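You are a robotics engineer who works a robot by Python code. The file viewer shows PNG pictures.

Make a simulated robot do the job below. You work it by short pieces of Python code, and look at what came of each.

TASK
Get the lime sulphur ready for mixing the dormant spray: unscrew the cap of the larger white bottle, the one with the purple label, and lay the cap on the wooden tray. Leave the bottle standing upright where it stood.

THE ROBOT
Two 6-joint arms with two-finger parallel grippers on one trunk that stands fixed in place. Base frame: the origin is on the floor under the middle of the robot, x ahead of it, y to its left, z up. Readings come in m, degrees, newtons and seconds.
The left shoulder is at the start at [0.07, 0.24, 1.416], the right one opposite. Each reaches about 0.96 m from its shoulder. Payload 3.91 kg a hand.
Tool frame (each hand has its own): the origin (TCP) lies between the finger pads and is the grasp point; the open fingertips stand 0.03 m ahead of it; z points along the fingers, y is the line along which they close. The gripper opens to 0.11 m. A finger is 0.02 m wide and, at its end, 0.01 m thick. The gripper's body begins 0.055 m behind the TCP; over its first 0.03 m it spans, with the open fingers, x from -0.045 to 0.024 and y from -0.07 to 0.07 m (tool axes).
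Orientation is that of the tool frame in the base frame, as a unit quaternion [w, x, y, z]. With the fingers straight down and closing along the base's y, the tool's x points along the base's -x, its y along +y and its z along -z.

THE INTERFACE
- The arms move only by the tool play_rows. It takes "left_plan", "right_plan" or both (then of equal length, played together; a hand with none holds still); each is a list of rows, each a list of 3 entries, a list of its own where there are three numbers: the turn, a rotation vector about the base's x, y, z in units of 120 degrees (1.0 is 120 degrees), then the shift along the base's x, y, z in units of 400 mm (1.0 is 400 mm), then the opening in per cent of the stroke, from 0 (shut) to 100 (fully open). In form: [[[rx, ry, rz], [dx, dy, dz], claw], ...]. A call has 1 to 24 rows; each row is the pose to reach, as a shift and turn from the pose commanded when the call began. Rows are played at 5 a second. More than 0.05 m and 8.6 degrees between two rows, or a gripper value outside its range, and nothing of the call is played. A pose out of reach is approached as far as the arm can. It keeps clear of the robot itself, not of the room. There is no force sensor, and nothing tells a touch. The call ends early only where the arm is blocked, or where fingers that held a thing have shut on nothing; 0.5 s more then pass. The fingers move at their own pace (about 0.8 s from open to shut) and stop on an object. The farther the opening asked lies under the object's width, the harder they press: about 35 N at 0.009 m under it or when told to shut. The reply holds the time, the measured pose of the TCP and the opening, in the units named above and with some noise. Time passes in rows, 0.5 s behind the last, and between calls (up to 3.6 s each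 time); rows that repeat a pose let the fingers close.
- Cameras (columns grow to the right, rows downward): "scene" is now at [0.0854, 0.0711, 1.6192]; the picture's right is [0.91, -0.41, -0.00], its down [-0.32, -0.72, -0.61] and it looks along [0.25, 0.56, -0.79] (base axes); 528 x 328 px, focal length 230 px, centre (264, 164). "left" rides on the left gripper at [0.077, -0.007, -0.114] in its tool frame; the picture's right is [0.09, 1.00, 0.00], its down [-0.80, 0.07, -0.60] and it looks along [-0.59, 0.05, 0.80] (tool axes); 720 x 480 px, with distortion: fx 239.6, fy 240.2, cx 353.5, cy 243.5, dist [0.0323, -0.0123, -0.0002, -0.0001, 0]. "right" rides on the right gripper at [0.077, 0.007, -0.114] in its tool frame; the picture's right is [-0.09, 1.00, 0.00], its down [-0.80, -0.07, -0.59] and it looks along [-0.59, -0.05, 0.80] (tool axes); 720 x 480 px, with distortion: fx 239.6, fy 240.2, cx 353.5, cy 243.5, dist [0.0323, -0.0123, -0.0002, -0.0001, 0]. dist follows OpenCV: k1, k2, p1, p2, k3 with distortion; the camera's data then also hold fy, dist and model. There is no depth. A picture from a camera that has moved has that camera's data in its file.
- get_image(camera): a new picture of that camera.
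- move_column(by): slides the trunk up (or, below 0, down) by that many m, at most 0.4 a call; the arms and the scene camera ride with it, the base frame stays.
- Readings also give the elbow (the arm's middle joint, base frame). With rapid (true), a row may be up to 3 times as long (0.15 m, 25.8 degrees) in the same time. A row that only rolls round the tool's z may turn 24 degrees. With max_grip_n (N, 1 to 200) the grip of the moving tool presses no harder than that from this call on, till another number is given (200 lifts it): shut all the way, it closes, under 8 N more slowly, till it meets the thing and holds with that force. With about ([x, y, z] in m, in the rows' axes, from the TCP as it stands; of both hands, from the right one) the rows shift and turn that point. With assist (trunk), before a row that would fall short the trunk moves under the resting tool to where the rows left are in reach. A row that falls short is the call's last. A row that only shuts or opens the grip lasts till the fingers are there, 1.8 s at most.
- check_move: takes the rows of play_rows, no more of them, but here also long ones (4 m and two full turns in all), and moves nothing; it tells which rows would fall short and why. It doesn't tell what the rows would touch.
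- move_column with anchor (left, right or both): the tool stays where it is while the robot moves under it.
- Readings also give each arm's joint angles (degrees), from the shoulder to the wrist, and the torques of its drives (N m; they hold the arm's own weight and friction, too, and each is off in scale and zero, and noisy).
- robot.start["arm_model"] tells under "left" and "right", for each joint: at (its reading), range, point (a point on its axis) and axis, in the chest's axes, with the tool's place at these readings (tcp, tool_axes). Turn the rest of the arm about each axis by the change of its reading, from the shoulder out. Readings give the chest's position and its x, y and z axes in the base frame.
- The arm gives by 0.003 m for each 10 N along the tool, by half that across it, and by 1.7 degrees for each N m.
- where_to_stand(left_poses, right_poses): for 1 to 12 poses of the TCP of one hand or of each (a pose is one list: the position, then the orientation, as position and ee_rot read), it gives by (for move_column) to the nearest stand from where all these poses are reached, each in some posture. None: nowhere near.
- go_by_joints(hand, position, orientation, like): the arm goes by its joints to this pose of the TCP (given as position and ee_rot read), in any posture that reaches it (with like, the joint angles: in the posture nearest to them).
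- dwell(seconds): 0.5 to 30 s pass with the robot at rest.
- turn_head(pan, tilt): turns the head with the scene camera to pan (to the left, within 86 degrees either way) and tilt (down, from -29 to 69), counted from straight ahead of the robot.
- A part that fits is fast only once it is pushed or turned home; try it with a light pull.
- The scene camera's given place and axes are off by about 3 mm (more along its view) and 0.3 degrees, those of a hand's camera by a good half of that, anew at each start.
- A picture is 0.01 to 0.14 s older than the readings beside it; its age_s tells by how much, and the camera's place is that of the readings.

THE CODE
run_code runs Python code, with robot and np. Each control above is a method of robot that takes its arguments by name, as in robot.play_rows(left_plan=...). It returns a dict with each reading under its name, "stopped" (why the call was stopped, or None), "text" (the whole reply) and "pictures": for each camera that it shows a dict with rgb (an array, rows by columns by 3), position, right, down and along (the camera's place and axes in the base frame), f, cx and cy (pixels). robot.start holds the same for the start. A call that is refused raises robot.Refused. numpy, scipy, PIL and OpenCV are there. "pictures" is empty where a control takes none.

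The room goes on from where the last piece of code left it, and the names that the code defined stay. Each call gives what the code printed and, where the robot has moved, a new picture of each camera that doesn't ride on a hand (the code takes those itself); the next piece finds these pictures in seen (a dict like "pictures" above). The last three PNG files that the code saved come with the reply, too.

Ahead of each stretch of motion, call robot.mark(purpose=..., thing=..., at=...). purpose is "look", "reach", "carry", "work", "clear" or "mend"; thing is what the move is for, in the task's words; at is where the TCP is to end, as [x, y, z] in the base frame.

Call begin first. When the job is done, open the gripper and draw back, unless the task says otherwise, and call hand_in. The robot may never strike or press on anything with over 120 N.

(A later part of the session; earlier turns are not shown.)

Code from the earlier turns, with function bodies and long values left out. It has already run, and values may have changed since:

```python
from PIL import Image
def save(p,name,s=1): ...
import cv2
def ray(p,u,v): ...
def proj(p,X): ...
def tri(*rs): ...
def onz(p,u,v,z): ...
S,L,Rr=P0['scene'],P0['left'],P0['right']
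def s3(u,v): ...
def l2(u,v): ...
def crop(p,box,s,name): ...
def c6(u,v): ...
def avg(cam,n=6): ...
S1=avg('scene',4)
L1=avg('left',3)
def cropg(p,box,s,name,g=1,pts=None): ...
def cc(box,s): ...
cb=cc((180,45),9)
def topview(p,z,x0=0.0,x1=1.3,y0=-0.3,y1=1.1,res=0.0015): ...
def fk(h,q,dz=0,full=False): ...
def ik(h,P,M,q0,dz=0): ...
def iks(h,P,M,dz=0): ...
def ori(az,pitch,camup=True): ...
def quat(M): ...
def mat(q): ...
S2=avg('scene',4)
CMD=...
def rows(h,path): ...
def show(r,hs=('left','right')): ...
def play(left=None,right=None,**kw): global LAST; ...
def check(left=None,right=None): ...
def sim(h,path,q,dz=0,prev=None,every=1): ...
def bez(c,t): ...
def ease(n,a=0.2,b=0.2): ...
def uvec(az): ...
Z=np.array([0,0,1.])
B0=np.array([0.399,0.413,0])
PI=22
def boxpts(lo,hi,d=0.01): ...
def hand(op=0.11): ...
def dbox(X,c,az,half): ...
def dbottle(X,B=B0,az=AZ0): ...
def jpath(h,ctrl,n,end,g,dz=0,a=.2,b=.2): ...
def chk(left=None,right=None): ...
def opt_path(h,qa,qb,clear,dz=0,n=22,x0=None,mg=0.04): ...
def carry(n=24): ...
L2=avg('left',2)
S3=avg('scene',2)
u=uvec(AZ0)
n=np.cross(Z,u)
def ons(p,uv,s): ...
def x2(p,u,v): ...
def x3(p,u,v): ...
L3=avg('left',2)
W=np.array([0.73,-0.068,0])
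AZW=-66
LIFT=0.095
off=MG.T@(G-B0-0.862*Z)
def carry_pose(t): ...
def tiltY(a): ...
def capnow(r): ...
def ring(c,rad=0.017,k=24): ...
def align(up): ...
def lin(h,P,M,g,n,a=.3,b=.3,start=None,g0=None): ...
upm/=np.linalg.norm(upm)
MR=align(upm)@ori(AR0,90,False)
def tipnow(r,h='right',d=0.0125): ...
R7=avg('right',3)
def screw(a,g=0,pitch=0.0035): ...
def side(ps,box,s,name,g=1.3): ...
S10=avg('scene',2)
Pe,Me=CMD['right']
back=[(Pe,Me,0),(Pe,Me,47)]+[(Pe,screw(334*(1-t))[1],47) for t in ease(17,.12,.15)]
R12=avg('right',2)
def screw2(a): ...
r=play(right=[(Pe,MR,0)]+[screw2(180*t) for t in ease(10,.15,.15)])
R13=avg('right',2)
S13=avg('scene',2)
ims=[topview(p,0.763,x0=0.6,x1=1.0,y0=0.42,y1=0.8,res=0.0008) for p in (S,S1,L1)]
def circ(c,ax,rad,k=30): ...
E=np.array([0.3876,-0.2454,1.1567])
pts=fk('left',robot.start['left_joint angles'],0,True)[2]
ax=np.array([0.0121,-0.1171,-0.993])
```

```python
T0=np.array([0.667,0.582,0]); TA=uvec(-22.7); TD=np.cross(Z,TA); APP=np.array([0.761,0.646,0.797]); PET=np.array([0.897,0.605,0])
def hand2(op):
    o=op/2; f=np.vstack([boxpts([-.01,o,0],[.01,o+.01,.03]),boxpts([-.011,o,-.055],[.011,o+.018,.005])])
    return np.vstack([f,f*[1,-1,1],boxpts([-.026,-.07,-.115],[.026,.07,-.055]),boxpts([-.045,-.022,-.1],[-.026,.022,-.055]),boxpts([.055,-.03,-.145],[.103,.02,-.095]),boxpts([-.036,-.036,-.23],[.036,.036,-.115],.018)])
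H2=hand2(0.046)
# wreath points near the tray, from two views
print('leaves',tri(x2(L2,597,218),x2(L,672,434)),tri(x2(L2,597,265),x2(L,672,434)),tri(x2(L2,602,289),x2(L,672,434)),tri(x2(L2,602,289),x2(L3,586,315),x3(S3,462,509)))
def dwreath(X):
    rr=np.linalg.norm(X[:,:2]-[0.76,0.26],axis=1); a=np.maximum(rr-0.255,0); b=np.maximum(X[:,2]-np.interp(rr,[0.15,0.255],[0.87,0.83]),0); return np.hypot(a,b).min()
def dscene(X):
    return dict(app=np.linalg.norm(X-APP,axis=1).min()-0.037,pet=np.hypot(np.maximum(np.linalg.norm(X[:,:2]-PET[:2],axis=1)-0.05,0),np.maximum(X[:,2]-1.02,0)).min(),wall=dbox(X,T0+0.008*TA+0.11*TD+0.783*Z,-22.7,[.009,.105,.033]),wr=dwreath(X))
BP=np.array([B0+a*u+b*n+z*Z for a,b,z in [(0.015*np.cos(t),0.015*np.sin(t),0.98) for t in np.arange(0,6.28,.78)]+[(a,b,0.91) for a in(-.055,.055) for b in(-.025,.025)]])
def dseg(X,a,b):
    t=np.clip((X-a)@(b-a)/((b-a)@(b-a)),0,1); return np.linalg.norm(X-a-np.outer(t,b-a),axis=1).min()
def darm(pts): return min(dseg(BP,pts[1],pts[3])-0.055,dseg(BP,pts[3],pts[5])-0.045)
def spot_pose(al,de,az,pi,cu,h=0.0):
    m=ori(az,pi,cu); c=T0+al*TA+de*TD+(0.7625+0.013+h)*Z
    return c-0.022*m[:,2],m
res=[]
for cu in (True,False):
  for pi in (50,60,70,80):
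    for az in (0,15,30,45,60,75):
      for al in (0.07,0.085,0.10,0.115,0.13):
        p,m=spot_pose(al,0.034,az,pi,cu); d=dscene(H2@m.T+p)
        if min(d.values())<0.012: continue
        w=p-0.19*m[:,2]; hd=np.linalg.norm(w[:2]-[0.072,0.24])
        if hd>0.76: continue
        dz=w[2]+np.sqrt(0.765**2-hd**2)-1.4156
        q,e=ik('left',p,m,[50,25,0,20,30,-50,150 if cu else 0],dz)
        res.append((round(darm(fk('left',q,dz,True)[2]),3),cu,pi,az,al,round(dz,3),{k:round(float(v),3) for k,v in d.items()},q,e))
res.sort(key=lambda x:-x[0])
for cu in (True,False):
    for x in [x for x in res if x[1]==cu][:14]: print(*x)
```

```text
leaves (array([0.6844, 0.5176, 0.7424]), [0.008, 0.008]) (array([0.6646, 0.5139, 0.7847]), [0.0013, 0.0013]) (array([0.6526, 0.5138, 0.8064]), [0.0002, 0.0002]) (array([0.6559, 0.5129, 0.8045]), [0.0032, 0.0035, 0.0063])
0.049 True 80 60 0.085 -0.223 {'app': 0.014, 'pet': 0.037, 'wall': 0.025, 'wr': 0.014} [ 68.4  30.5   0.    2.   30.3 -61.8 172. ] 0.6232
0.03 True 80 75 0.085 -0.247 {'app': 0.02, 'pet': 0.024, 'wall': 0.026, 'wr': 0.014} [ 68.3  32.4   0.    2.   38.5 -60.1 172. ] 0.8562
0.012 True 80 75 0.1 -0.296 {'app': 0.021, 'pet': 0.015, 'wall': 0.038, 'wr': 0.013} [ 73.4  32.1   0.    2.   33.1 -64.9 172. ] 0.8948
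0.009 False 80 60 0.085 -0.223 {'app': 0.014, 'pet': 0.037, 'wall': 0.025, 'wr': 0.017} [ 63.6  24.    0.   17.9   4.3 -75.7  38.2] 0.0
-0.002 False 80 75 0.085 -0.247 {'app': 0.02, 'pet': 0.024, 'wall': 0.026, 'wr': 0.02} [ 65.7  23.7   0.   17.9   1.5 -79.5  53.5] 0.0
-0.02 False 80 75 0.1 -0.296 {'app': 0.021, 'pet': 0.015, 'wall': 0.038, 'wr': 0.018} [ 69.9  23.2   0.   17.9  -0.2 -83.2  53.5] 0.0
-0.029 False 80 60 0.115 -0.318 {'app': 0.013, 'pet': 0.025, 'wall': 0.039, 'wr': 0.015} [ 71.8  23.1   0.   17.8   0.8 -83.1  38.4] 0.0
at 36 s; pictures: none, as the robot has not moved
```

```python
Pc,Mc=CMD['right']; Pd=Pc-0.004*upm
Mup=tiltY(5)@Mc; RH=np.array([0.74,-0.25,1.125])
ret=[(Pd,Mc,0),(Pd,Mc,58)]+[(bez([Pd,Pd+[0.003,0,0.045],Pd+[0.006,0.0,0.05],Pd+[0.008,-0.05,0.04],RH],t),tiltY(6*min(1,t*3))@Mc,58+42*t) for t in ease(12,.15,.5)]
sim('right',ret,r['right_joint angles'])
capb=np.array([0.731,-0.070,0.10])
print([float(round(dbottle(hand2(g*0.0011)@m.T+p,capb,AZW),3)) for p,m,g in ret]); t=chk(right=ret); print(t)
if t.startswith('every'):
    robot.mark(purpose="clear",thing="unscrewed cap, left resting loose on the bottle's neck",at=RH.tolist())
    r=play(right=ret[:2])
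    R14=avg('right',2); S14=avg('scene',2)
    side([R13,R14],(290,150,410,270),6,'a.png'); side([S13,S14],(255,80,325,170),8,'c.png')
```

```text
0 [ 0.732 -0.069  1.093] [  51.4  -15.8    0.    56.7  -10.1 -109.2  -12.8] 0.0 step 0.004 0.0 elb [ 0.39 -0.13  1.19] wr [ 0.73 -0.07  1.28]
1 [ 0.732 -0.069  1.093] [  51.4  -15.8    0.    56.7  -10.1 -109.2  -12.8] 0.0 step 0.000 0.0 elb [ 0.39 -0.13  1.19] wr [ 0.73 -0.07  1.28]
2 [ 0.732 -0.069  1.099] [  51.4  -15.9    0.    57.6  -10.4 -109.5  -13. ] 0.0 step 0.006 0.6 elb [ 0.39 -0.13  1.19] wr [ 0.73 -0.07  1.29]
3 [ 0.733 -0.07   1.113] [  51.3  -16.2    0.    60.1  -11.  -110.1  -13.4] 0.0 step 0.015 1.8 elb [ 0.39 -0.13  1.18] wr [ 0.73 -0.07  1.3 ]
4 [ 0.735 -0.073  1.125] [  51.   -16.3    0.    62.7  -11.7 -110.1  -14.1] 0.0 step 0.012 2.2 elb [ 0.39 -0.12  1.18] wr [ 0.72 -0.07  1.31]
5 [ 0.736 -0.08   1.132] [  50.8  -15.8    0.    64.5  -11.7 -110.2  -14.7] 0.0 step 0.010 1.3 elb [ 0.39 -0.13  1.18] wr [ 0.72 -0.08  1.32]
6 [ 0.737 -0.094  1.135] [  50.8  -14.5    0.    65.2  -10.7 -110.9  -15.5] 0.0 step 0.014 0.0 elb [ 0.39 -0.14  1.18] wr [ 0.72 -0.09  1.32]
7 [ 0.738 -0.116  1.135] [  50.6  -12.4    0.    66.2   -9.2 -111.5  -16.6] 0.0 step 0.022 0.0 elb [ 0.39 -0.15  1.18] wr [ 0.72 -0.12  1.32]
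8 [ 0.739 -0.146  1.133] [  50.2   -9.5    0.    67.3   -7.1 -112.   -18. ] 0.0 step 0.029 0.0 elb [ 0.39 -0.17  1.17] wr [ 0.72 -0.15  1.32]
9 [ 0.739 -0.177  1.13 ] [  49.8   -6.4    0.    68.1   -4.8 -112.3  -19.4] 0.0 step 0.031 0.0 elb [ 0.39 -0.19  1.17] wr [ 0.72 -0.18  1.32]
10 [ 0.74  -0.206  1.128] [  49.5   -3.4    0.    68.6   -2.5 -112.4  -20.6] 0.0 step 0.029 0.0 elb [ 0.39 -0.22  1.16] wr [ 0.72 -0.21  1.32]
11 [ 0.74  -0.229  1.126] [  49.4   -1.     0.    68.7   -0.6 -112.4  -21.5] 0.0 step 0.024 0.0 elb [ 0.39 -0.23  1.16] wr [ 0.72 -0.23  1.32]
12 [ 0.74  -0.245  1.125] [  49.3    0.5    0.    68.6    0.6 -112.3  -22.1] 0.0 step 0.015 0.0 elb [ 0.39 -0.24  1.16] wr [ 0.72 -0.24  1.31]
13 [ 0.74  -0.25   1.125] [  49.3    1.1    0.    68.6    1.  -112.2  -22.4] 0.0 step 0.005 0.0 elb [ 0.39 -0.25  1.16] wr [ 0.72 -0.25  1.31]
[-0.017, 0.013, 0.014, 0.015, 0.019, 0.02, 0.02, 0.019, 0.018, 0.028, 0.052, 0.071, 0.081, 0.085]
every row is in reach
t 36.8 stopped None chest [0.0083, -0.0, 1.415]
left [0.721, -0.0517, 0.9565] err mm [-1.7 -1.3 -0.5] deg [-0.21  0.11  0.03] open 0.0537 
  q [30.0, -11.9, 0.0, 55.0, 57.0, -59.8, -82.2] tq [38.89, -3.47, -0.38, 11.91, 2.24, 0.12, 0.04]
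right [0.7298, -0.0706, 1.0946] err mm [-1.7 -1.1  1.9] deg [0.1  0.06 0.01] open 0.0637 
  q [50.2, -16.2, 0.0, 59.8, -10.8, -110.9, -13.3] tq [36.13, -0.45, 0.16, 5.7, 0.67, -0.21, 0.08]
["right joints allow a turn about the tool's z of: [180.0, -160.0]"]
at 37 s; pictures: scene, a.png, c.png
```

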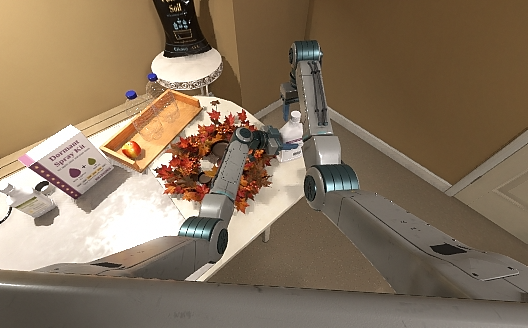

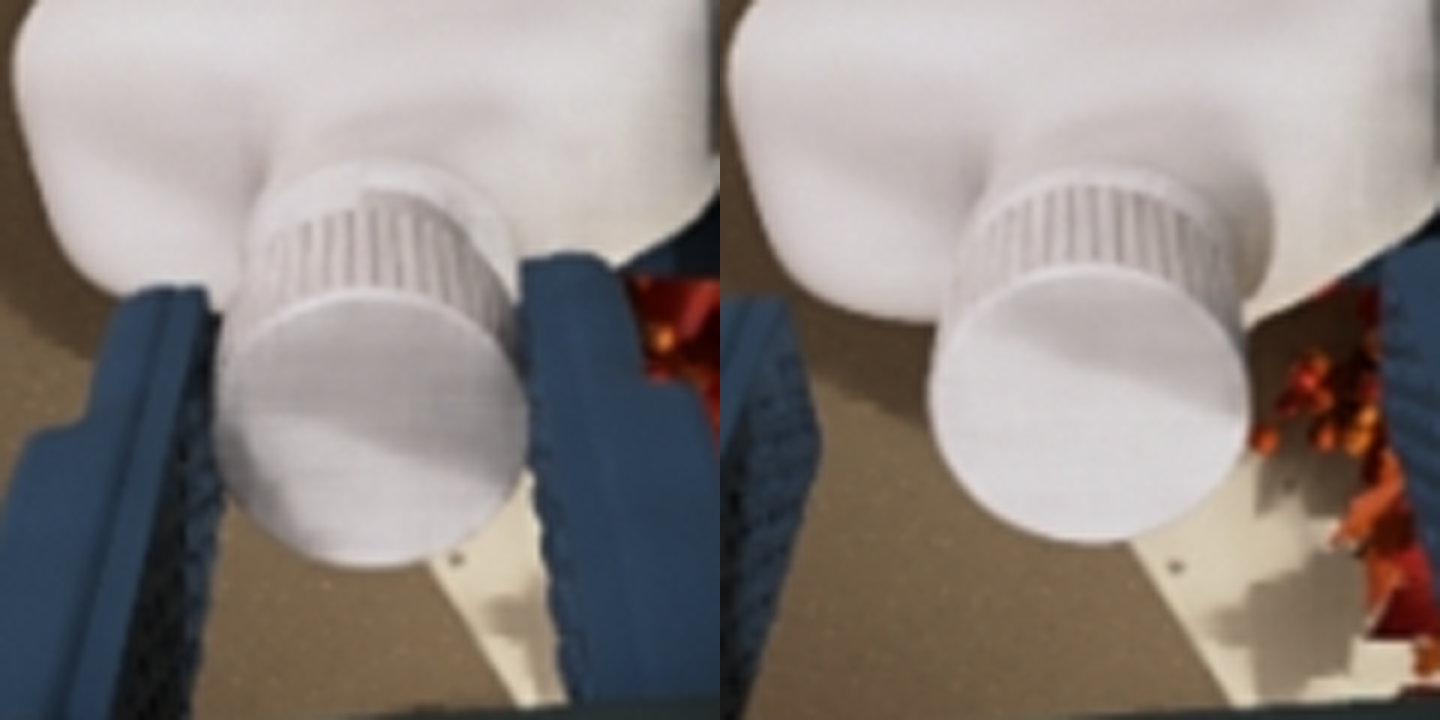

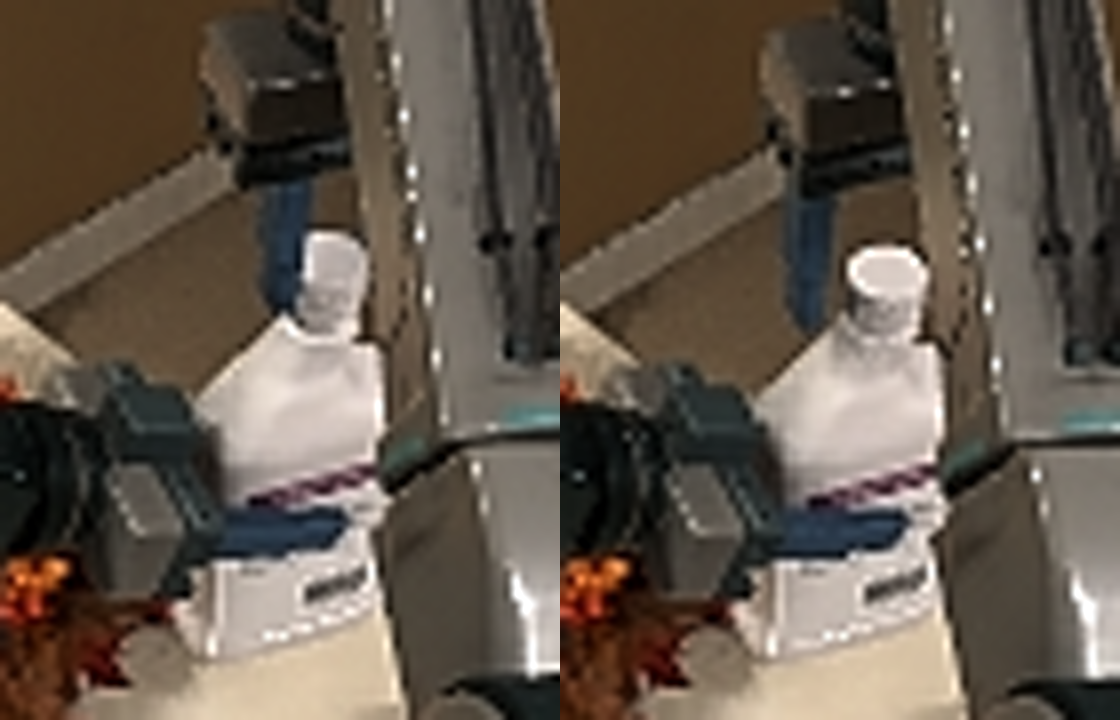

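```python
r=play(right=ret[2:])
K=np.array([0.42,0.185,0]); AZK=-32
im=topview(S2,0.75,x0=0.2,x1=0.7,y0=-0.05,y1=0.55,res=0.0007)
uk=uvec(AZK); nk=np.cross(Z,uk)
poly=np.array([K+a*uk+b*nk for a,b in [(-.055,-.027),(.055,-.027),(.055,.027),(-.055,.027)]])
cv2.polylines(im,[np.stack([(0.55-poly[:,1])/.0007,(0.7-poly[:,0])/.0007],1).astype(np.int32)],True,(255,0,0),2)
Image.fromarray(im).save('a.png')
def bpose(c,az): m=ori(az,PI,False); return c+m@off+Z*0.862,m
cp2=[(*bpose(bez([W+LIFT*Z,[0.66,-0.05,0.14],[0.50,0.05,0.16],K+0.15*Z,K+0.012*Z],t),AZW+(AZK-AZW)*float(bez([0,0,0.4,1,1],t))),0) for t in ease(22,.2,.3)]
q=sim('left',cp2,r['left_joint angles']); check(left=cp2)
PC=76; MC=ori(AZK,PC,False); PCAP=K+(0.984-0.008)*Z-0.022*MC[:,2]
print(ik('left',PCAP,MC,q),ik('left',PCAP+0.05*Z,MC,q))
check(left=cp2[1::2]+[(PCAP,MC,0),(PCAP+0.05*Z,MC,0)])
L14=avg('left',1); side([L3,L14],(250,0,480,280),2,'b.png')
```

```text
t 40.5 stopped None chest [0.0082, -0.0007, 1.415]
left [0.721, -0.0522, 0.9565] err mm [-1.7 -1.8 -0.5] deg [-0.21  0.11  0.03] open 0.0537 
  q [30.0, -11.9, 0.0, 55.0, 57.0, -59.8, -82.1] tq [38.22, -3.27, -0.28, 12.46, 2.29, 0.13, 0.04]
right [0.7384, -0.2491, 1.126] err mm [-1.6  0.9  1. ] deg [0.31 0.14 0.06] open 0.1094 
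  q [48.5, 1.1, 0.0, 71.2, 1.3, -113.9, -22.2] tq [36.56, 2.62, 0.53, 5.92, 0.65, 0.05, 0.05]
["right joints allow a turn about the tool's z of: [190.0, -150.0]"]
0 [ 0.721 -0.05   0.958] [ 31.3 -11.6   0.   52.7  57.6 -59.3 -83. ] 0.0 step 0.002 0.0 elb [0.3  0.16 1.08] wr [0.65 0.11 1.03]
1 [ 0.715 -0.048  0.962] [ 30.  -11.6   0.   55.5  56.8 -60.2 -81.6] 0.0 step 0.007 0.1 elb [0.29 0.16 1.08] wr [0.64 0.11 1.03]
2 [ 0.703 -0.044  0.968] [ 27.7 -11.8   0.   60.1  55.4 -61.5 -79.5] 0.0 step 0.013 0.2 elb [0.27 0.16 1.07] wr [0.63 0.12 1.04]
3 [ 0.686 -0.037  0.975] [ 24.2 -11.8   0.   66.6  53.7 -63.3 -76.7] 0.0 step 0.020 0.6 elb [0.25 0.16 1.06] wr [0.61 0.12 1.05]
4 [ 0.662 -0.025  0.983] [ 19.8 -11.8   0.   74.6  52.  -65.  -73.4] 0.0 step 0.028 1.3 elb [0.22 0.16 1.04] wr [0.58 0.13 1.05]
5 [ 0.636 -0.011  0.99 ] [ 15.1 -11.5   0.   82.3  50.7 -66.2 -70.5] 0.0 step 0.030 1.7 elb [0.19 0.16 1.03] wr [0.55 0.14 1.06]
6 [0.609 0.006 0.996] [ 10.5 -10.9   0.   89.6  49.8 -66.8 -67.8] 0.0 step 0.032 2.2 elb [0.16 0.16 1.02] wr [0.52 0.16 1.07]
7 [0.582 0.024 0.999] [  5.8  -9.9   0.   96.2  49.4 -66.6 -65.4] 0.0 step 0.033 2.5 elb [0.13 0.17 1.02] wr [0.49 0.17 1.07]
8 [0.555 0.044 1.002] [  1.1  -8.4   0.  102.1  49.4 -65.5 -63.1] 0.0 step 0.034 2.8 elb [0.1  0.18 1.01] wr [0.45 0.19 1.07]
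9 [0.529 0.065 1.002] [ -3.5  -6.5   0.  107.2  49.9 -63.5 -61. ] 0.0 step 0.033 3.0 elb [0.06 0.19 1.01] wr [0.42 0.2  1.07]
10 [0.504 0.086 1.   ] [ -8.   -4.1   0.  111.3  50.6 -60.5 -59.1] 0.0 step 0.033 3.1 elb [0.03 0.21 1.01] wr [0.39 0.22 1.07]
11 [0.482 0.108 0.995] [-12.4  -1.4   0.  114.4  51.7 -56.6 -57.6] 0.0 step 0.031 3.1 elb [0.   0.23 1.01] wr [0.36 0.23 1.07]
12 [0.461 0.128 0.988] [-16.4   1.4   0.  116.4  53.1 -51.9 -56.5] 0.0 step 0.030 3.0 elb [-0.03  0.25  1.02] wr [0.33 0.25 1.06]
13 [0.444 0.147 0.977] [-20.1   4.1   0.  117.2  54.7 -46.9 -56.1] 0.0 step 0.028 2.9 elb [-0.05  0.27  1.02] wr [0.31 0.26 1.05]
14 [0.429 0.163 0.963] [-23.2   6.3   0.  116.7  56.9 -42.  -56.9] 0.0 step 0.026 2.6 elb [-0.07  0.28  1.03] wr [0.29 0.27 1.03]
15 [0.418 0.177 0.946] [-25.4   7.9   0.  115.1  60.  -37.5 -59.3] 0.0 step 0.025 2.1 elb [-0.09  0.3   1.04] wr [0.27 0.28 1.02]
16 [0.411 0.186 0.928] [-26.6   8.6   0.  112.8  63.4 -34.3 -62.7] 0.0 step 0.021 1.4 elb [-0.09  0.3   1.04] wr [0.26 0.28 1.  ]
17 [0.407 0.192 0.91 ] [-27.    8.8   0.  110.2  67.  -32.2 -66.8] 0.0 step 0.018 0.8 elb [-0.1   0.3   1.05] wr [0.26 0.29 0.98]
18 [0.405 0.194 0.895] [-26.9   8.6   0.  107.7  70.3 -31.  -70.7] 0.0 step 0.015 0.4 elb [-0.1   0.3   1.05] wr [0.26 0.29 0.97]
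19 [0.404 0.195 0.884] [-26.7   8.4   0.  105.7  72.9 -30.4 -74. ] 0.0 step 0.012 0.2 elb [-0.09  0.3   1.04] wr [0.25 0.29 0.96]
20 [0.404 0.195 0.877] [-26.4   8.2   0.  104.3  74.6 -30.2 -76. ] 0.0 step 0.007 0.0 elb [-0.09  0.3   1.04] wr [0.25 0.29 0.95]
21 [0.404 0.195 0.874] [-26.3   8.2   0.  103.9  75.1 -30.1 -76.8] 0.0 step 0.003 0.0 elb [-0.09  0.3   1.04] wr [0.26 0.29 0.95]
every row is in reach
(array([  -4. ,   -7.5,    0. ,  126.2,    0.2, -110.4,  -33.2]), 0.0) (array([  -1.7,   -9.3,    0. ,  131.6,   -2. , -115. ,  -34.4]), 0.0622)
left hand would fall short: row 13 (row 13: joint 5 at its end (1 is at the shoulder); short by 0.023 m and 0.0 degrees; no clear posture reaches the last pose from here; it does with the tool turned by [-8.0, -13.0, 0.0] degrees about the base axes; with assist the robot looks for a place from which the rows are in reach)
at 41 s; pictures: scene, a.png, b.png
```

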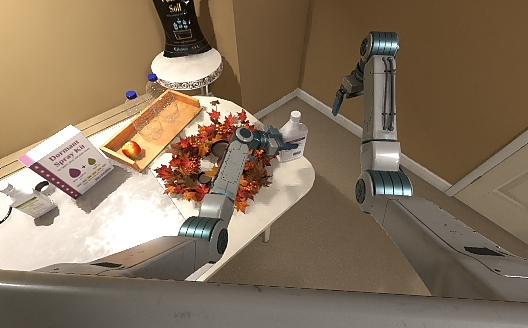

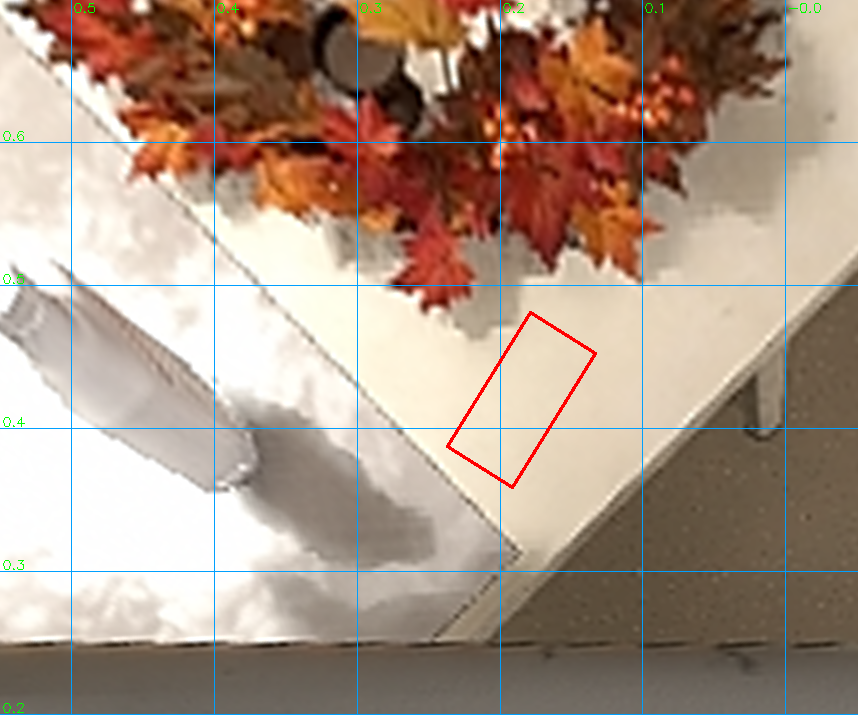

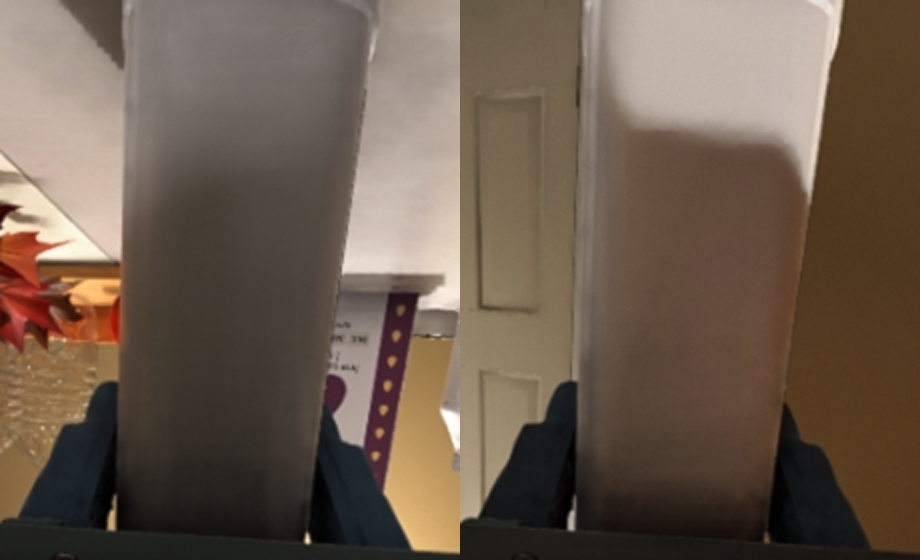

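```python
GK,MK=bpose(K-0.0025*Z,AZK)
robot.mark(purpose="carry",thing="larger white bottle, parked aside so the arm can reach the tray",at=GK.tolist())
cp2=[(*bpose(bez([W+LIFT*Z,[0.66,-0.05,0.14],[0.50,0.05,0.16],K+0.16*Z,K+0.004*Z],t),AZW+(AZK-AZW)*float(bez([0,0,0.4,1,1],t))),0) for t in ease(22,.2,.3)]+[(*bpose(K+0.0005*Z,AZK),0),(GK,MK,0)]
r=play(left=cp2); print(capnow(r))
L15=avg('left',1); save(L15,'left.png',1); S15=avg('scene',2)
cropg(S15,(150,170,260,270),9,'a.png',1.5,ring(capnow(r)[0]+0.003*Z))
```

```text
t 45.9 stopped None chest [0.0043, 0.0001, 1.4155]
left [0.3989, 0.1951, 0.8613] err mm [-5.3 -0.4  1.8] deg [-0.1  -0.61  0.12] open 0.0537 
  q [-26.8, 7.8, 0.0, 102.0, 80.3, -29.3, -83.0] tq [1.0, 3.47, -0.36, 9.42, 0.83, -0.47, 0.09]
right [0.7374, -0.2478, 1.1285] err mm [-2.6  2.2  3.5] deg [0.2  0.12 0.06] open 0.1094 
  q [48.8, 1.1, 0.0, 70.4, 1.3, -113.5, -22.2] tq [36.59, 3.98, 0.57, 5.86, 0.64, 0.0, -0.01]
["left joints allow a turn about the tool's z of: [90.0, -250.0]"]
(array([0.4158, 0.1847, 0.9804]), array([-0.0054,  0.0031,  1.    ]))
at 46 s; pictures: scene, left.png, a.png
```

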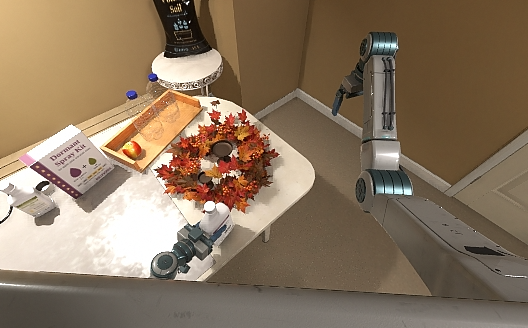

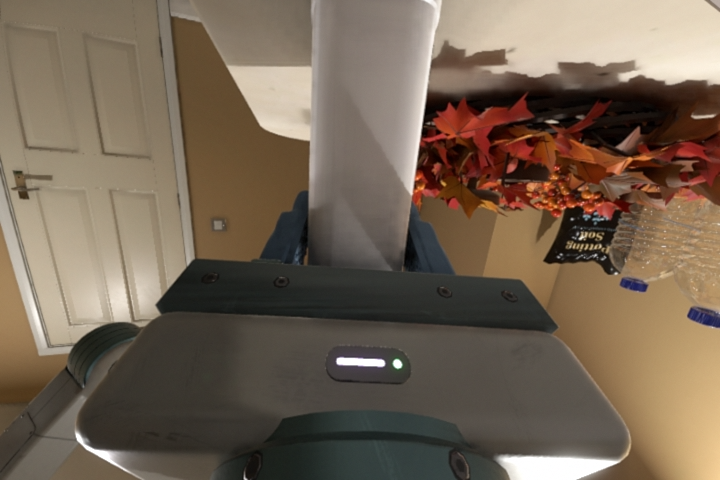

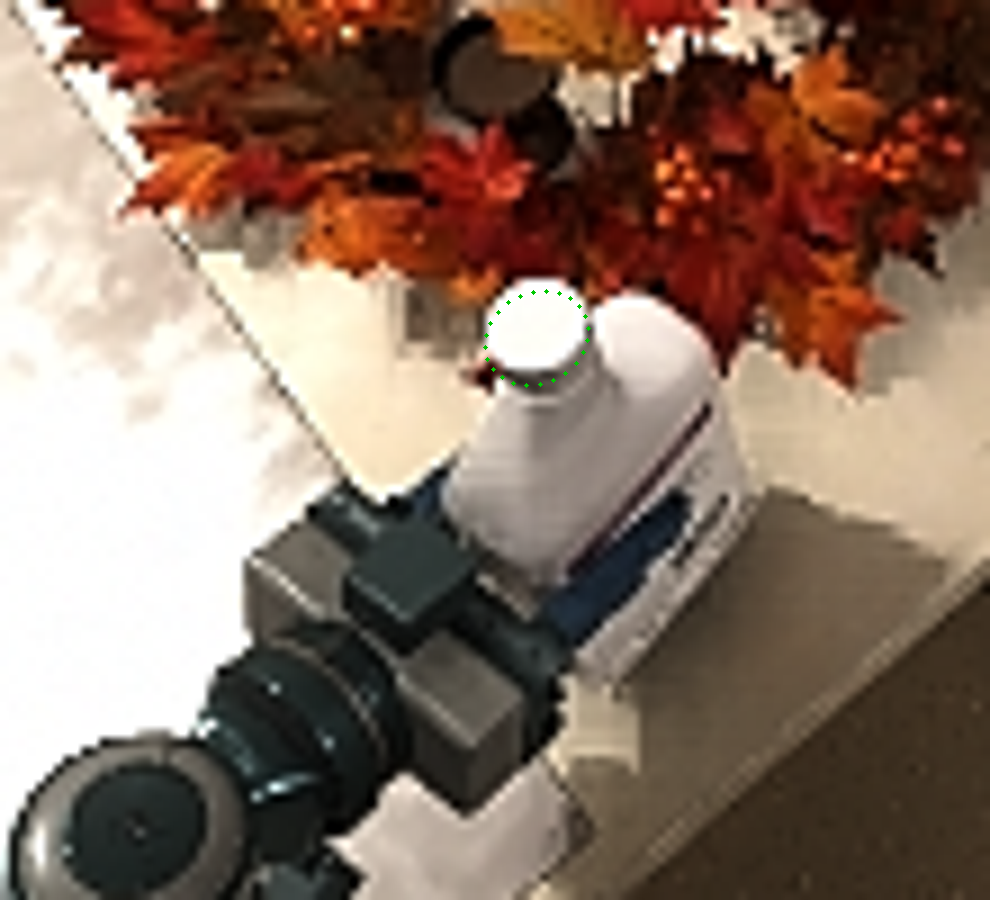

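```python
RK=r; KP=np.array(r['left_position']); KM=mat(r['left_ee_rot'])
def dwreath(X):
    rr=np.linalg.norm(X[:,:2]-[0.76,0.26],axis=1); a=np.maximum(rr-0.25,0); b=np.maximum(X[:,2]-np.interp(rr,[0.12,0.17,0.25],[0.865,0.835,0.815]),0); return np.hypot(a,b).min()
res=[]
for pi in (68,71,74):
    for az in range(20,80,10):
      for al in (0.10,0.11,0.12,0.13,0.14):
        p,m=spot_pose(al,0.038,az,pi,False); d=dscene(H2@m.T+p)
        w=p-0.19*m[:,2]; hd=np.linalg.norm(w[:2]-[0.072,0.24])
        if hd<0.752: res.append((round(min(d.values()),3),pi,az,al,round(hd,3),{k:round(float(v),3) for k,v in d.items()}))
res.sort(key=lambda x:-x[0])
for x in res[:12]: print(*x)
Kc=np.array([0.417,0.184,0]); PC=72; MC=ori(AZK,PC,False); PCAP=Kc+0.977*Z-0.022*MC[:,2]; PPRE=PCAP-0.022*MC[:,2]
biasL=np.array([0.004,0.0,-0.001])
up_path=[(GK,MK,85)]+[(bez([GK,GK-0.03*uk+0.04*Z,PPRE-0.03*uk-0.02*Z,PPRE+biasL],t),ori(AZK,PI+(PC-PI)*t**1.3,False),85-25*t**3) for t in ease(11,.2,.3)]
q=sim('left',up_path,r['left_joint angles']); print([float(round(dbottle(hand2(g*0.0011)@m.T+p-biasL,Kc,AZK),3)) for p,m,g in up_path]); check(left=up_path)
```

```text
0.019 71 70 0.12 0.746 {'app': 0.02, 'pet': 0.02, 'wall': 0.045, 'wr': 0.019}
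0.018 71 60 0.13 0.745 {'app': 0.018, 'pet': 0.025, 'wall': 0.045, 'wr': 0.019}
0.018 71 60 0.14 0.752 {'app': 0.024, 'pet': 0.02, 'wall': 0.053, 'wr': 0.018}
0.018 71 70 0.11 0.739 {'app': 0.018, 'pet': 0.023, 'wall': 0.038, 'wr': 0.019}
0.017 74 70 0.11 0.746 {'app': 0.017, 'pet': 0.019, 'wall': 0.039, 'wr': 0.027}
0.016 71 70 0.1 0.731 {'app': 0.016, 'pet': 0.027, 'wall': 0.033, 'wr': 0.02}
0.016 74 70 0.1 0.739 {'app': 0.016, 'pet': 0.023, 'wall': 0.033, 'wr': 0.028}
0.015 71 50 0.14 0.745 {'app': 0.02, 'pet': 0.022, 'wall': 0.048, 'wr': 0.015}
0.014 68 50 0.13 0.729 {'app': 0.014, 'pet': 0.03, 'wall': 0.037, 'wr': 0.014}
0.014 71 50 0.13 0.738 {'app': 0.014, 'pet': 0.028, 'wall': 0.039, 'wr': 0.017}
0.014 71 60 0.12 0.737 {'app': 0.014, 'pet': 0.031, 'wall': 0.037, 'wr': 0.02}
0.013 74 40 0.14 0.75 {'app': 0.018, 'pet': 0.021, 'wall': 0.048, 'wr': 0.013}
0 [0.404 0.195 0.86 ] [-25.7   7.8   0.  101.2  78.4 -29.8 -81. ] 0.0 step 0.000 0.0 elb [-0.09  0.3   1.04] wr [0.26 0.29 0.93]
1 [0.402 0.197 0.863] [-26.2   8.1   0.  102.2  76.7 -29.9 -79. ] 0.0 step 0.004 0.5 elb [-0.09  0.3   1.04] wr [0.25 0.29 0.94]
2 [0.397 0.2   0.875] [-27.3   8.9   0.  105.8  68.7 -30.9 -70.1] 0.0 step 0.013 2.4 elb [-0.1   0.3   1.05] wr [0.25 0.29 0.95]
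3 [0.391 0.203 0.895] [-28.3  10.    0.  111.8  54.9 -34.9 -55.2] 0.0 step 0.021 4.6 elb [-0.1   0.31  1.05] wr [0.25 0.29 0.99]
4 [0.387 0.205 0.918] [-28.3  10.6   0.  117.9  43.  -42.3 -42.5] 0.0 step 0.023 5.4 elb [-0.1   0.32  1.05] wr [0.26 0.29 1.03]
5 [0.386 0.205 0.941] [-26.8  10.5   0.  123.4  34.2 -52.8 -33.5] 0.0 step 0.024 6.0 elb [-0.09  0.31  1.05] wr [0.26 0.28 1.07]
6 [0.387 0.204 0.964] [-23.7   9.1   0.  128.   27.8 -65.6 -28.1] 0.0 step 0.023 6.5 elb [-0.07  0.3   1.04] wr [0.28 0.27 1.1 ]
7 [0.391 0.202 0.985] [-19.    6.3   0.  131.1  22.3 -79.8 -25.9] 0.0 step 0.021 6.9 elb [-0.04  0.28  1.02] wr [0.3  0.26 1.14]
8 [0.397 0.198 1.003] [-13.1   1.9   0.  132.3  16.1 -94.  -26.4] 0.0 step 0.019 7.3 elb [-0.    0.25  1.01] wr [0.32 0.25 1.17]
9 [0.403 0.195 1.012] [  -8.5   -2.1    0.   131.7   10.3 -103.6  -28.5] 0.0 step 0.012 5.7 elb [0.03 0.22 1.01] wr [0.34 0.23 1.19]
10 [0.408 0.192 1.017] [  -5.8   -4.5    0.   130.8    6.2 -108.7  -30.3] 0.0 step 0.007 3.5 elb [0.05 0.21 1.01] wr [0.35 0.23 1.2 ]
11 [0.409 0.191 1.018] [  -4.9   -5.3    0.   130.3    4.8 -110.2  -30.9] 0.0 step 0.002 1.2 elb [0.05 0.2  1.01] wr [0.36 0.22 1.2 ]
[0.003, 0.007, 0.012, 0.02, 0.02, 0.019, 0.019, 0.02, 0.02, 0.017, 0.016, 0.016]
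every row is in reach
at 46 s; pictures: scene
```

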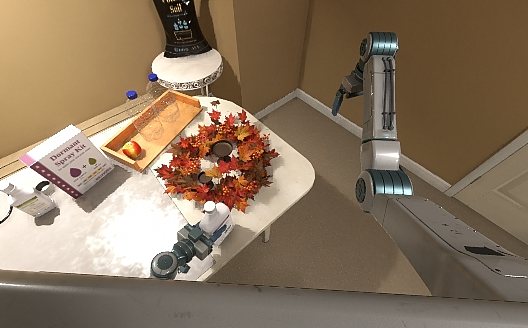

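```python
robot.mark(purpose="reach",thing="loose cap of the larger white bottle",at=PCAP.tolist())
r=play(left=up_path)
L16=avg('left',3); S16=avg('scene',2)
c0=Kc+0.984*Z
cropg(L16,(280,130,430,270),8,'a.png',1.8,ring(c0,.0165)+ring(c0-0.02*Z,.0165))
cropg(S16,(150,170,260,270),8,'b.png',1.5)
```

```text
t 50.1 stopped None chest [0.0054, -0.0009, 1.4144]
left [0.4054, 0.1912, 1.0175] err mm [-4.1 -0.  -0.3] deg [ 0.03 -0.33  0.05] open 0.068 
  q [-6.0, -5.4, 0.0, 131.6, 4.6, -110.0, -31.1] tq [9.38, 1.02, -0.56, 6.43, 0.06, 0.12, 0.1]
right [0.737, -0.2508, 1.127] err mm [-3.  -0.8  2. ] deg [0.33 0.03 0.06] open 0.1094 
  q [48.8, 1.1, 0.0, 70.5, 1.3, -113.6, -22.2] tq [36.25, 3.3, 0.57, 6.67, 0.72, -0.03, -0.04]
["left joints allow a turn about the tool's z of: [140.0, -200.0]"]
at 50 s; pictures: scene, a.png, b.png
```

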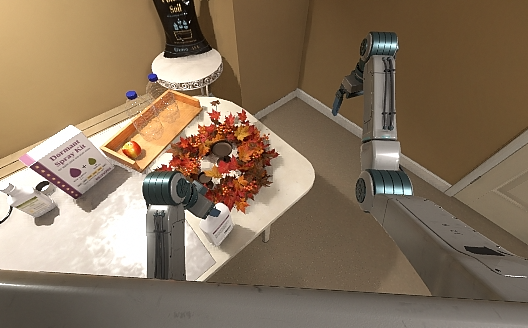

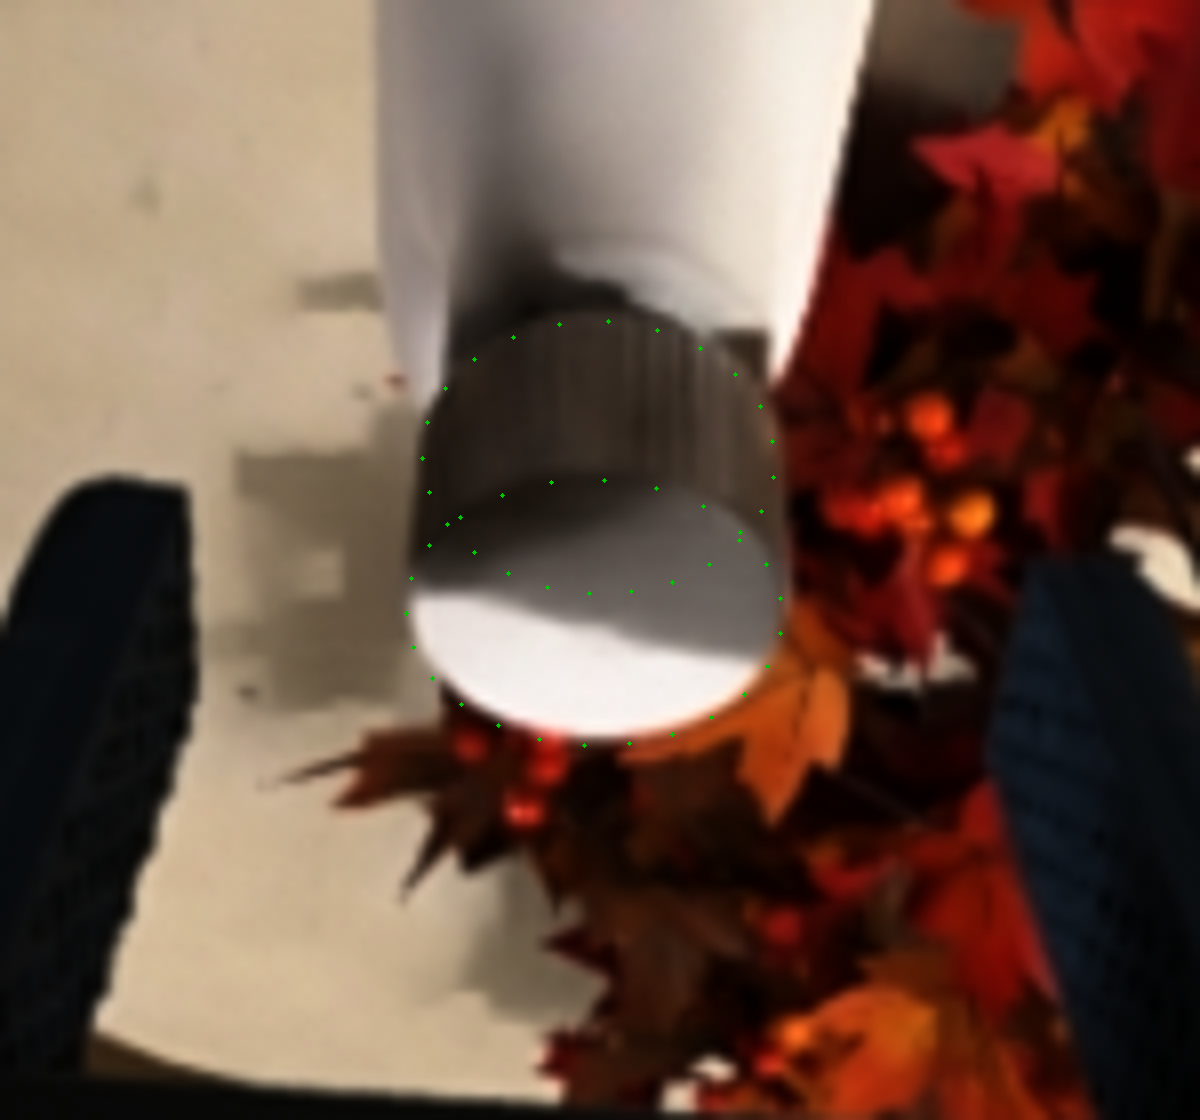

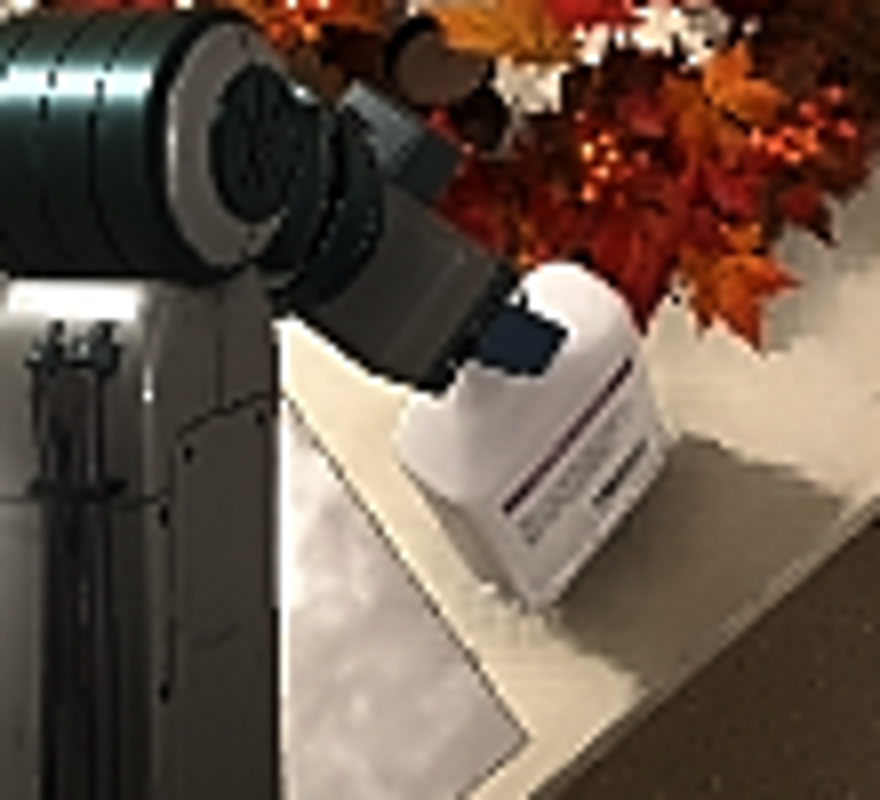

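```python
PG=PCAP+np.array([0.004,0.0003,-0.0005])
r=play(left=lin('left',PG,MC,48,3,.3,.6,g0=60)+[(PG,MC,0)])
RC=r; CP=np.array(r['left_position']); CM=mat(r['left_ee_rot'])
L17=avg('left',2)
if 0.028<r['left_opening']<0.036:
    robot.mark(purpose="carry",thing="cap, to the wooden tray",at=spot_pose(0.125,0.038,63,PC,False)[0].tolist())
    r=play(left=[(PG+0.003*Z,MC,0),(PG+0.009*Z,MC,0)])
L18=avg('left',2)
side([L17,L18],(290,120,420,270),5,'a.png',1.5)
```

```text
t 51.9 stopped None chest [0.0051, -0.0009, 1.4144]
left [0.4113, 0.1893, 0.998] err mm [-3.9  1.4  0.6] deg [ 0.08 -0.09  0.18] open 0.0322 
  q [-6.8, -6.0, 0.0, 128.6, 3.9, -106.5, -31.8] tq [9.8, 0.32, -0.15, 7.12, -0.04, 0.1, 0.08]
right [0.7368, -0.2507, 1.1271] err mm [-3.2 -0.7  2.1] deg [0.33 0.03 0.06] open 0.1094 
  q [48.8, 1.1, 0.0, 70.5, 1.3, -113.6, -22.2] tq [36.23, 3.73, 0.4, 5.88, 0.69, -0.17, -0.1]
["left joints allow a turn about the tool's z of: [140.0, -200.0]"]
t 52.9 stopped None chest [0.0029, 0.0001, 1.4151]
left [0.4112, 0.188, 1.0067] err mm [-4.   0.1  0.3] deg [ 0.19 -0.12  0.19] open 0.0322 
  q [-5.9, -6.2, 0.0, 129.5, 3.7, -108.2, -31.7] tq [10.17, 0.67, -0.4, 6.86, 0.08, 0.0, 0.03]
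right [0.7366, -0.2499, 1.1278] err mm [-3.4  0.1  2.8] deg [0.33 0.03 0.06] open 0.1094 
  q [48.7, 1.1, 0.0, 70.5, 1.3, -113.6, -22.2] tq [37.08, 3.94, 0.17, 5.73, 0.72, 0.02, -0.11]
["left joints allow a turn about the tool's z of: [140.0, -200.0]"]
at 53 s; pictures: scene, a.png
```

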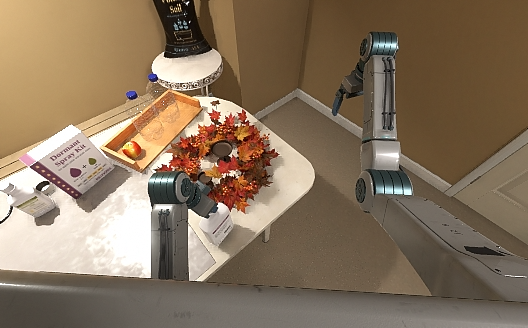

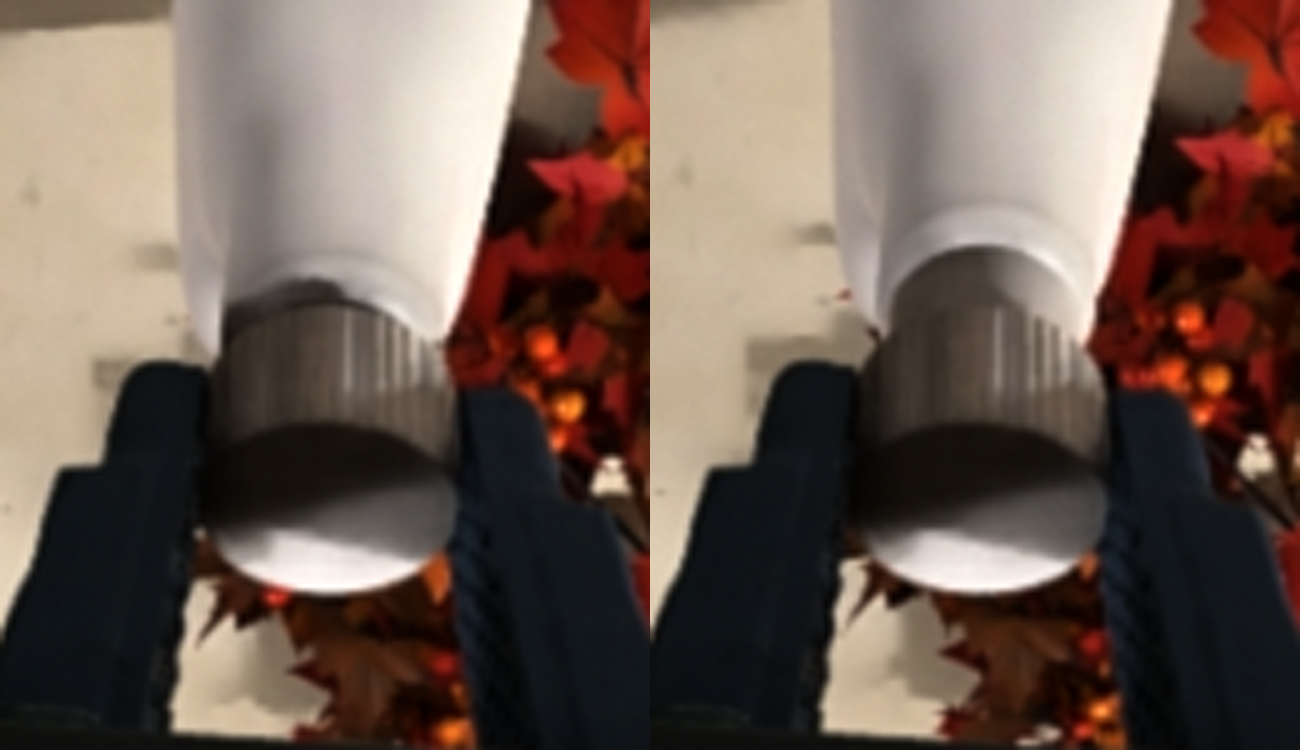

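```python
AZT=63; PT,MT=spot_pose(0.125,0.038,AZT,PC,False); DZ=-0.315
print(PT,ik('left',PT,MT,[70,22,0,28,0,-80,40],DZ))
PH=PT-0.025*uvec(40)+(0.055-DZ)*Z
P1=PG+0.029*Z
go=[(PG+0.018*Z,MC,0),(P1,MC,0)]+[(bez([P1,P1+[0.01,0.005,0.02],[0.62,0.38,1.09],PH],t),ori(AZK+(AZT-AZK)*t**1.15,PC,False),0) for t in ease(18,.1,.45)]
q=sim('left',go,r['left_joint angles']); t=chk(left=go); print(t)
print(np.array(fk('left',q,DZ,True)[2])[[3,5]])
if t.startswith('every'):
    r=play(left=go)
    L19=avg('left',2); S19=avg('scene',2)
    cropg(L19,(0,0,720,480),2,'left.png',1,ring(T0+0.125*TA+0.038*TD+0.7625*Z)+ring(APP,0.037)+ring(PET+0.79*Z,0.05)+ring(PET+0.93*Z,0.05)+[T0+a*TA+0.7625*Z for a in np.arange(0,.45,.02)])
    save(S19,'scene.png',2)
```

```text
[0.7939 0.5628 0.7964] (array([ 66.4,  21.4,   0. ,  27. ,  -4.1, -81.9,  44.3]), 0.0)
0 [0.415 0.188 1.015] [  -4.3   -6.1    0.   129.3    3.9 -109.7  -31.5] 0.0 step 0.009 0.0 elb [0.06 0.2  1.01] wr [0.37 0.22 1.2 ]
1 [0.415 0.188 1.026] [  -3.3   -6.3    0.   130.4    3.7 -111.8  -31.4] 0.0 step 0.011 0.0 elb [0.07 0.19 1.01] wr [0.37 0.22 1.21]
2 [0.416 0.188 1.028] [  -3.2   -6.4    0.   130.5    3.3 -111.9  -30.5] 0.0 step 0.002 1.1 elb [0.07 0.19 1.01] wr [0.37 0.22 1.21]
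3 [0.422 0.193 1.032] [  -2.3   -6.2    0.   130.4    2.1 -112.1  -26.5] 0.0 step 0.008 4.5 elb [0.07 0.2  1.01] wr [0.37 0.22 1.21]
4 [0.434 0.204 1.038] [  -0.4   -4.7    0.   129.7    1.9 -112.4  -20.1] 0.0 step 0.017 6.1 elb [0.09 0.21 1.01] wr [0.38 0.22 1.22]
5 [0.451 0.22  1.045] [   2.4   -1.8    0.   128.1    2.7 -113.   -12.5] 0.0 step 0.024 6.6 elb [0.11 0.23 1.01] wr [0.39 0.23 1.23]
6 [0.473 0.24  1.053] [   5.8    2.     0.   125.7    4.4 -113.5   -4.4] 0.0 step 0.031 6.9 elb [0.13 0.25 1.01] wr [0.41 0.25 1.23]
7 [0.498 0.265 1.061] [   9.7    6.1    0.   122.2    6.5 -113.8    3.8] 0.0 step 0.037 7.2 elb [0.16 0.28 1.02] wr [0.44 0.26 1.24]
8 [0.528 0.294 1.071] [  14.    10.2    0.   117.8    8.5 -113.7   11.4] 0.0 step 0.042 7.4 elb [0.19 0.31 1.03] wr [0.47 0.29 1.25]
9 [0.56  0.325 1.082] [  18.7   13.8    0.   112.2   10.  -113.2   18.1] 0.0 step 0.046 7.6 elb [0.22 0.34 1.04] wr [0.5  0.31 1.26]
10 [0.594 0.359 1.093] [  23.8   16.8    0.   105.4   10.6 -112.3   23.8] 0.0 step 0.050 7.7 elb [0.25 0.36 1.06] wr [0.54 0.34 1.27]
11 [0.63  0.395 1.106] [  29.5   19.1    0.    97.3   10.1 -110.9   28.6] 0.0 step 0.052 7.9 elb [0.28 0.37 1.09] wr [0.58 0.37 1.29]
12 [0.664 0.43  1.119] [  35.3   20.5    0.    88.5    8.6 -109.1   32.3] 0.0 step 0.050 7.4 elb [0.31 0.38 1.11] wr [0.62 0.39 1.3 ]
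13 [0.693 0.461 1.13 ] [  41.    21.3    0.    79.7    6.7 -107.    35.3] 0.0 step 0.044 6.5 elb [0.34 0.39 1.14] wr [0.65 0.42 1.31]
14 [0.719 0.487 1.141] [  46.3   21.7    0.    71.1    4.5 -104.6   37.8] 0.0 step 0.038 5.5 elb [0.36 0.39 1.17] wr [0.68 0.44 1.32]
15 [0.739 0.509 1.15 ] [  51.2   21.9    0.    63.     2.3 -102.    39.8] 0.0 step 0.031 4.6 elb [0.38 0.39 1.19] wr [0.71 0.46 1.33]
16 [0.755 0.525 1.157] [ 55.5  22.    0.   55.8   0.5 -99.6  41.6] 0.0 step 0.024 3.6 elb [0.39 0.39 1.22] wr [0.72 0.48 1.34]
17 [0.766 0.537 1.162] [ 58.9  22.    0.   50.   -1.1 -97.4  42.9] 0.0 step 0.017 2.6 elb [0.41 0.39 1.24] wr [0.74 0.49 1.34]
18 [0.773 0.544 1.165] [ 61.1  22.    0.   46.1  -2.  -95.9  43.8] 0.0 step 0.010 1.5 elb [0.41 0.39 1.25] wr [0.75 0.49 1.35]
19 [0.775 0.547 1.166] [ 61.9  22.    0.   44.7  -2.4 -95.4  44.1] 0.0 step 0.003 0.5 elb [0.41 0.39 1.25] wr [0.75 0.49 1.35]
every row is in reach
[[0.4146 0.3936 0.9392]
 [0.748  0.4947 1.0321]]
Traceback (most recent call last):
  File "code35", line 10, in <module>
    r=play(left=go)
  File "code9", line 17, in play
    r=robot.play_rows(**a,**kw); LAST=r
Refused: row 12 steps farther than a row can; nothing moved
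at 53 s; pictures: scene
```

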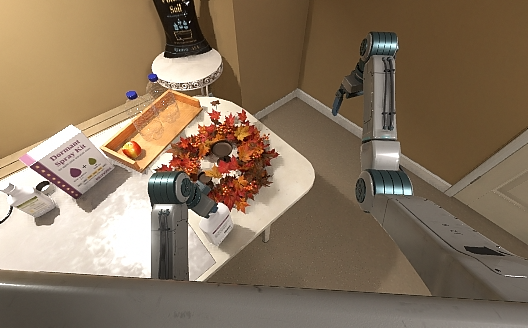

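```python
go=[(PG+0.018*Z,MC,0),(P1,MC,0)]+[(bez([P1,P1+[0.01,0.005,0.014],[0.62,0.38,1.075],PH],t),ori(AZK+(AZT-AZK)*t**1.15,PC,False),0) for t in ease(20,.1,.4)]
t=chk(left=go); print(t)
if t.startswith('every'):
    r=play(left=go); print(r['left_elbow'])
    L19=avg('left',2); S19=avg('scene',2)
    cropg(L19,(0,0,720,480),2,'left.png',1,ring(T0+0.125*TA+0.038*TD+0.7625*Z)+ring(APP,0.037)+ring(PET+0.79*Z,0.05)+ring(PET+0.93*Z,0.05)+[T0+a*TA+0.7625*Z for a in np.arange(0,.45,.02)])
    save(S19,'scene.png',2)
```

```text
every row is in reach
t 58.7 stopped None chest [0.0051, 0.0011, 1.416]
left [0.771, 0.5461, 1.1676] err mm [-3.7 -0.6  1.2] deg [ 0.22 -0.08  0.01] open 0.0322 
  q [60.0, 22.4, 0.0, 48.9, -1.7, -97.6, 44.2] tq [39.55, 5.67, -0.15, 7.21, -0.25, 0.07, 0.02]
right [0.7366, -0.2489, 1.1283] err mm [-3.4  1.1  3.3] deg [ 0.11 -0.01  0.05] open 0.1094 
  q [48.6, 1.1, 0.0, 71.1, 1.3, -113.9, -22.2] tq [36.1, 3.39, 1.46, 6.1, 0.65, 0.05, 0.03]
["left joints allow a turn about the tool's z of: [210.0, -120.0]"]
[0.4096, 0.3953, 1.2434]
at 59 s; pictures: scene, left.png, scene.png
```

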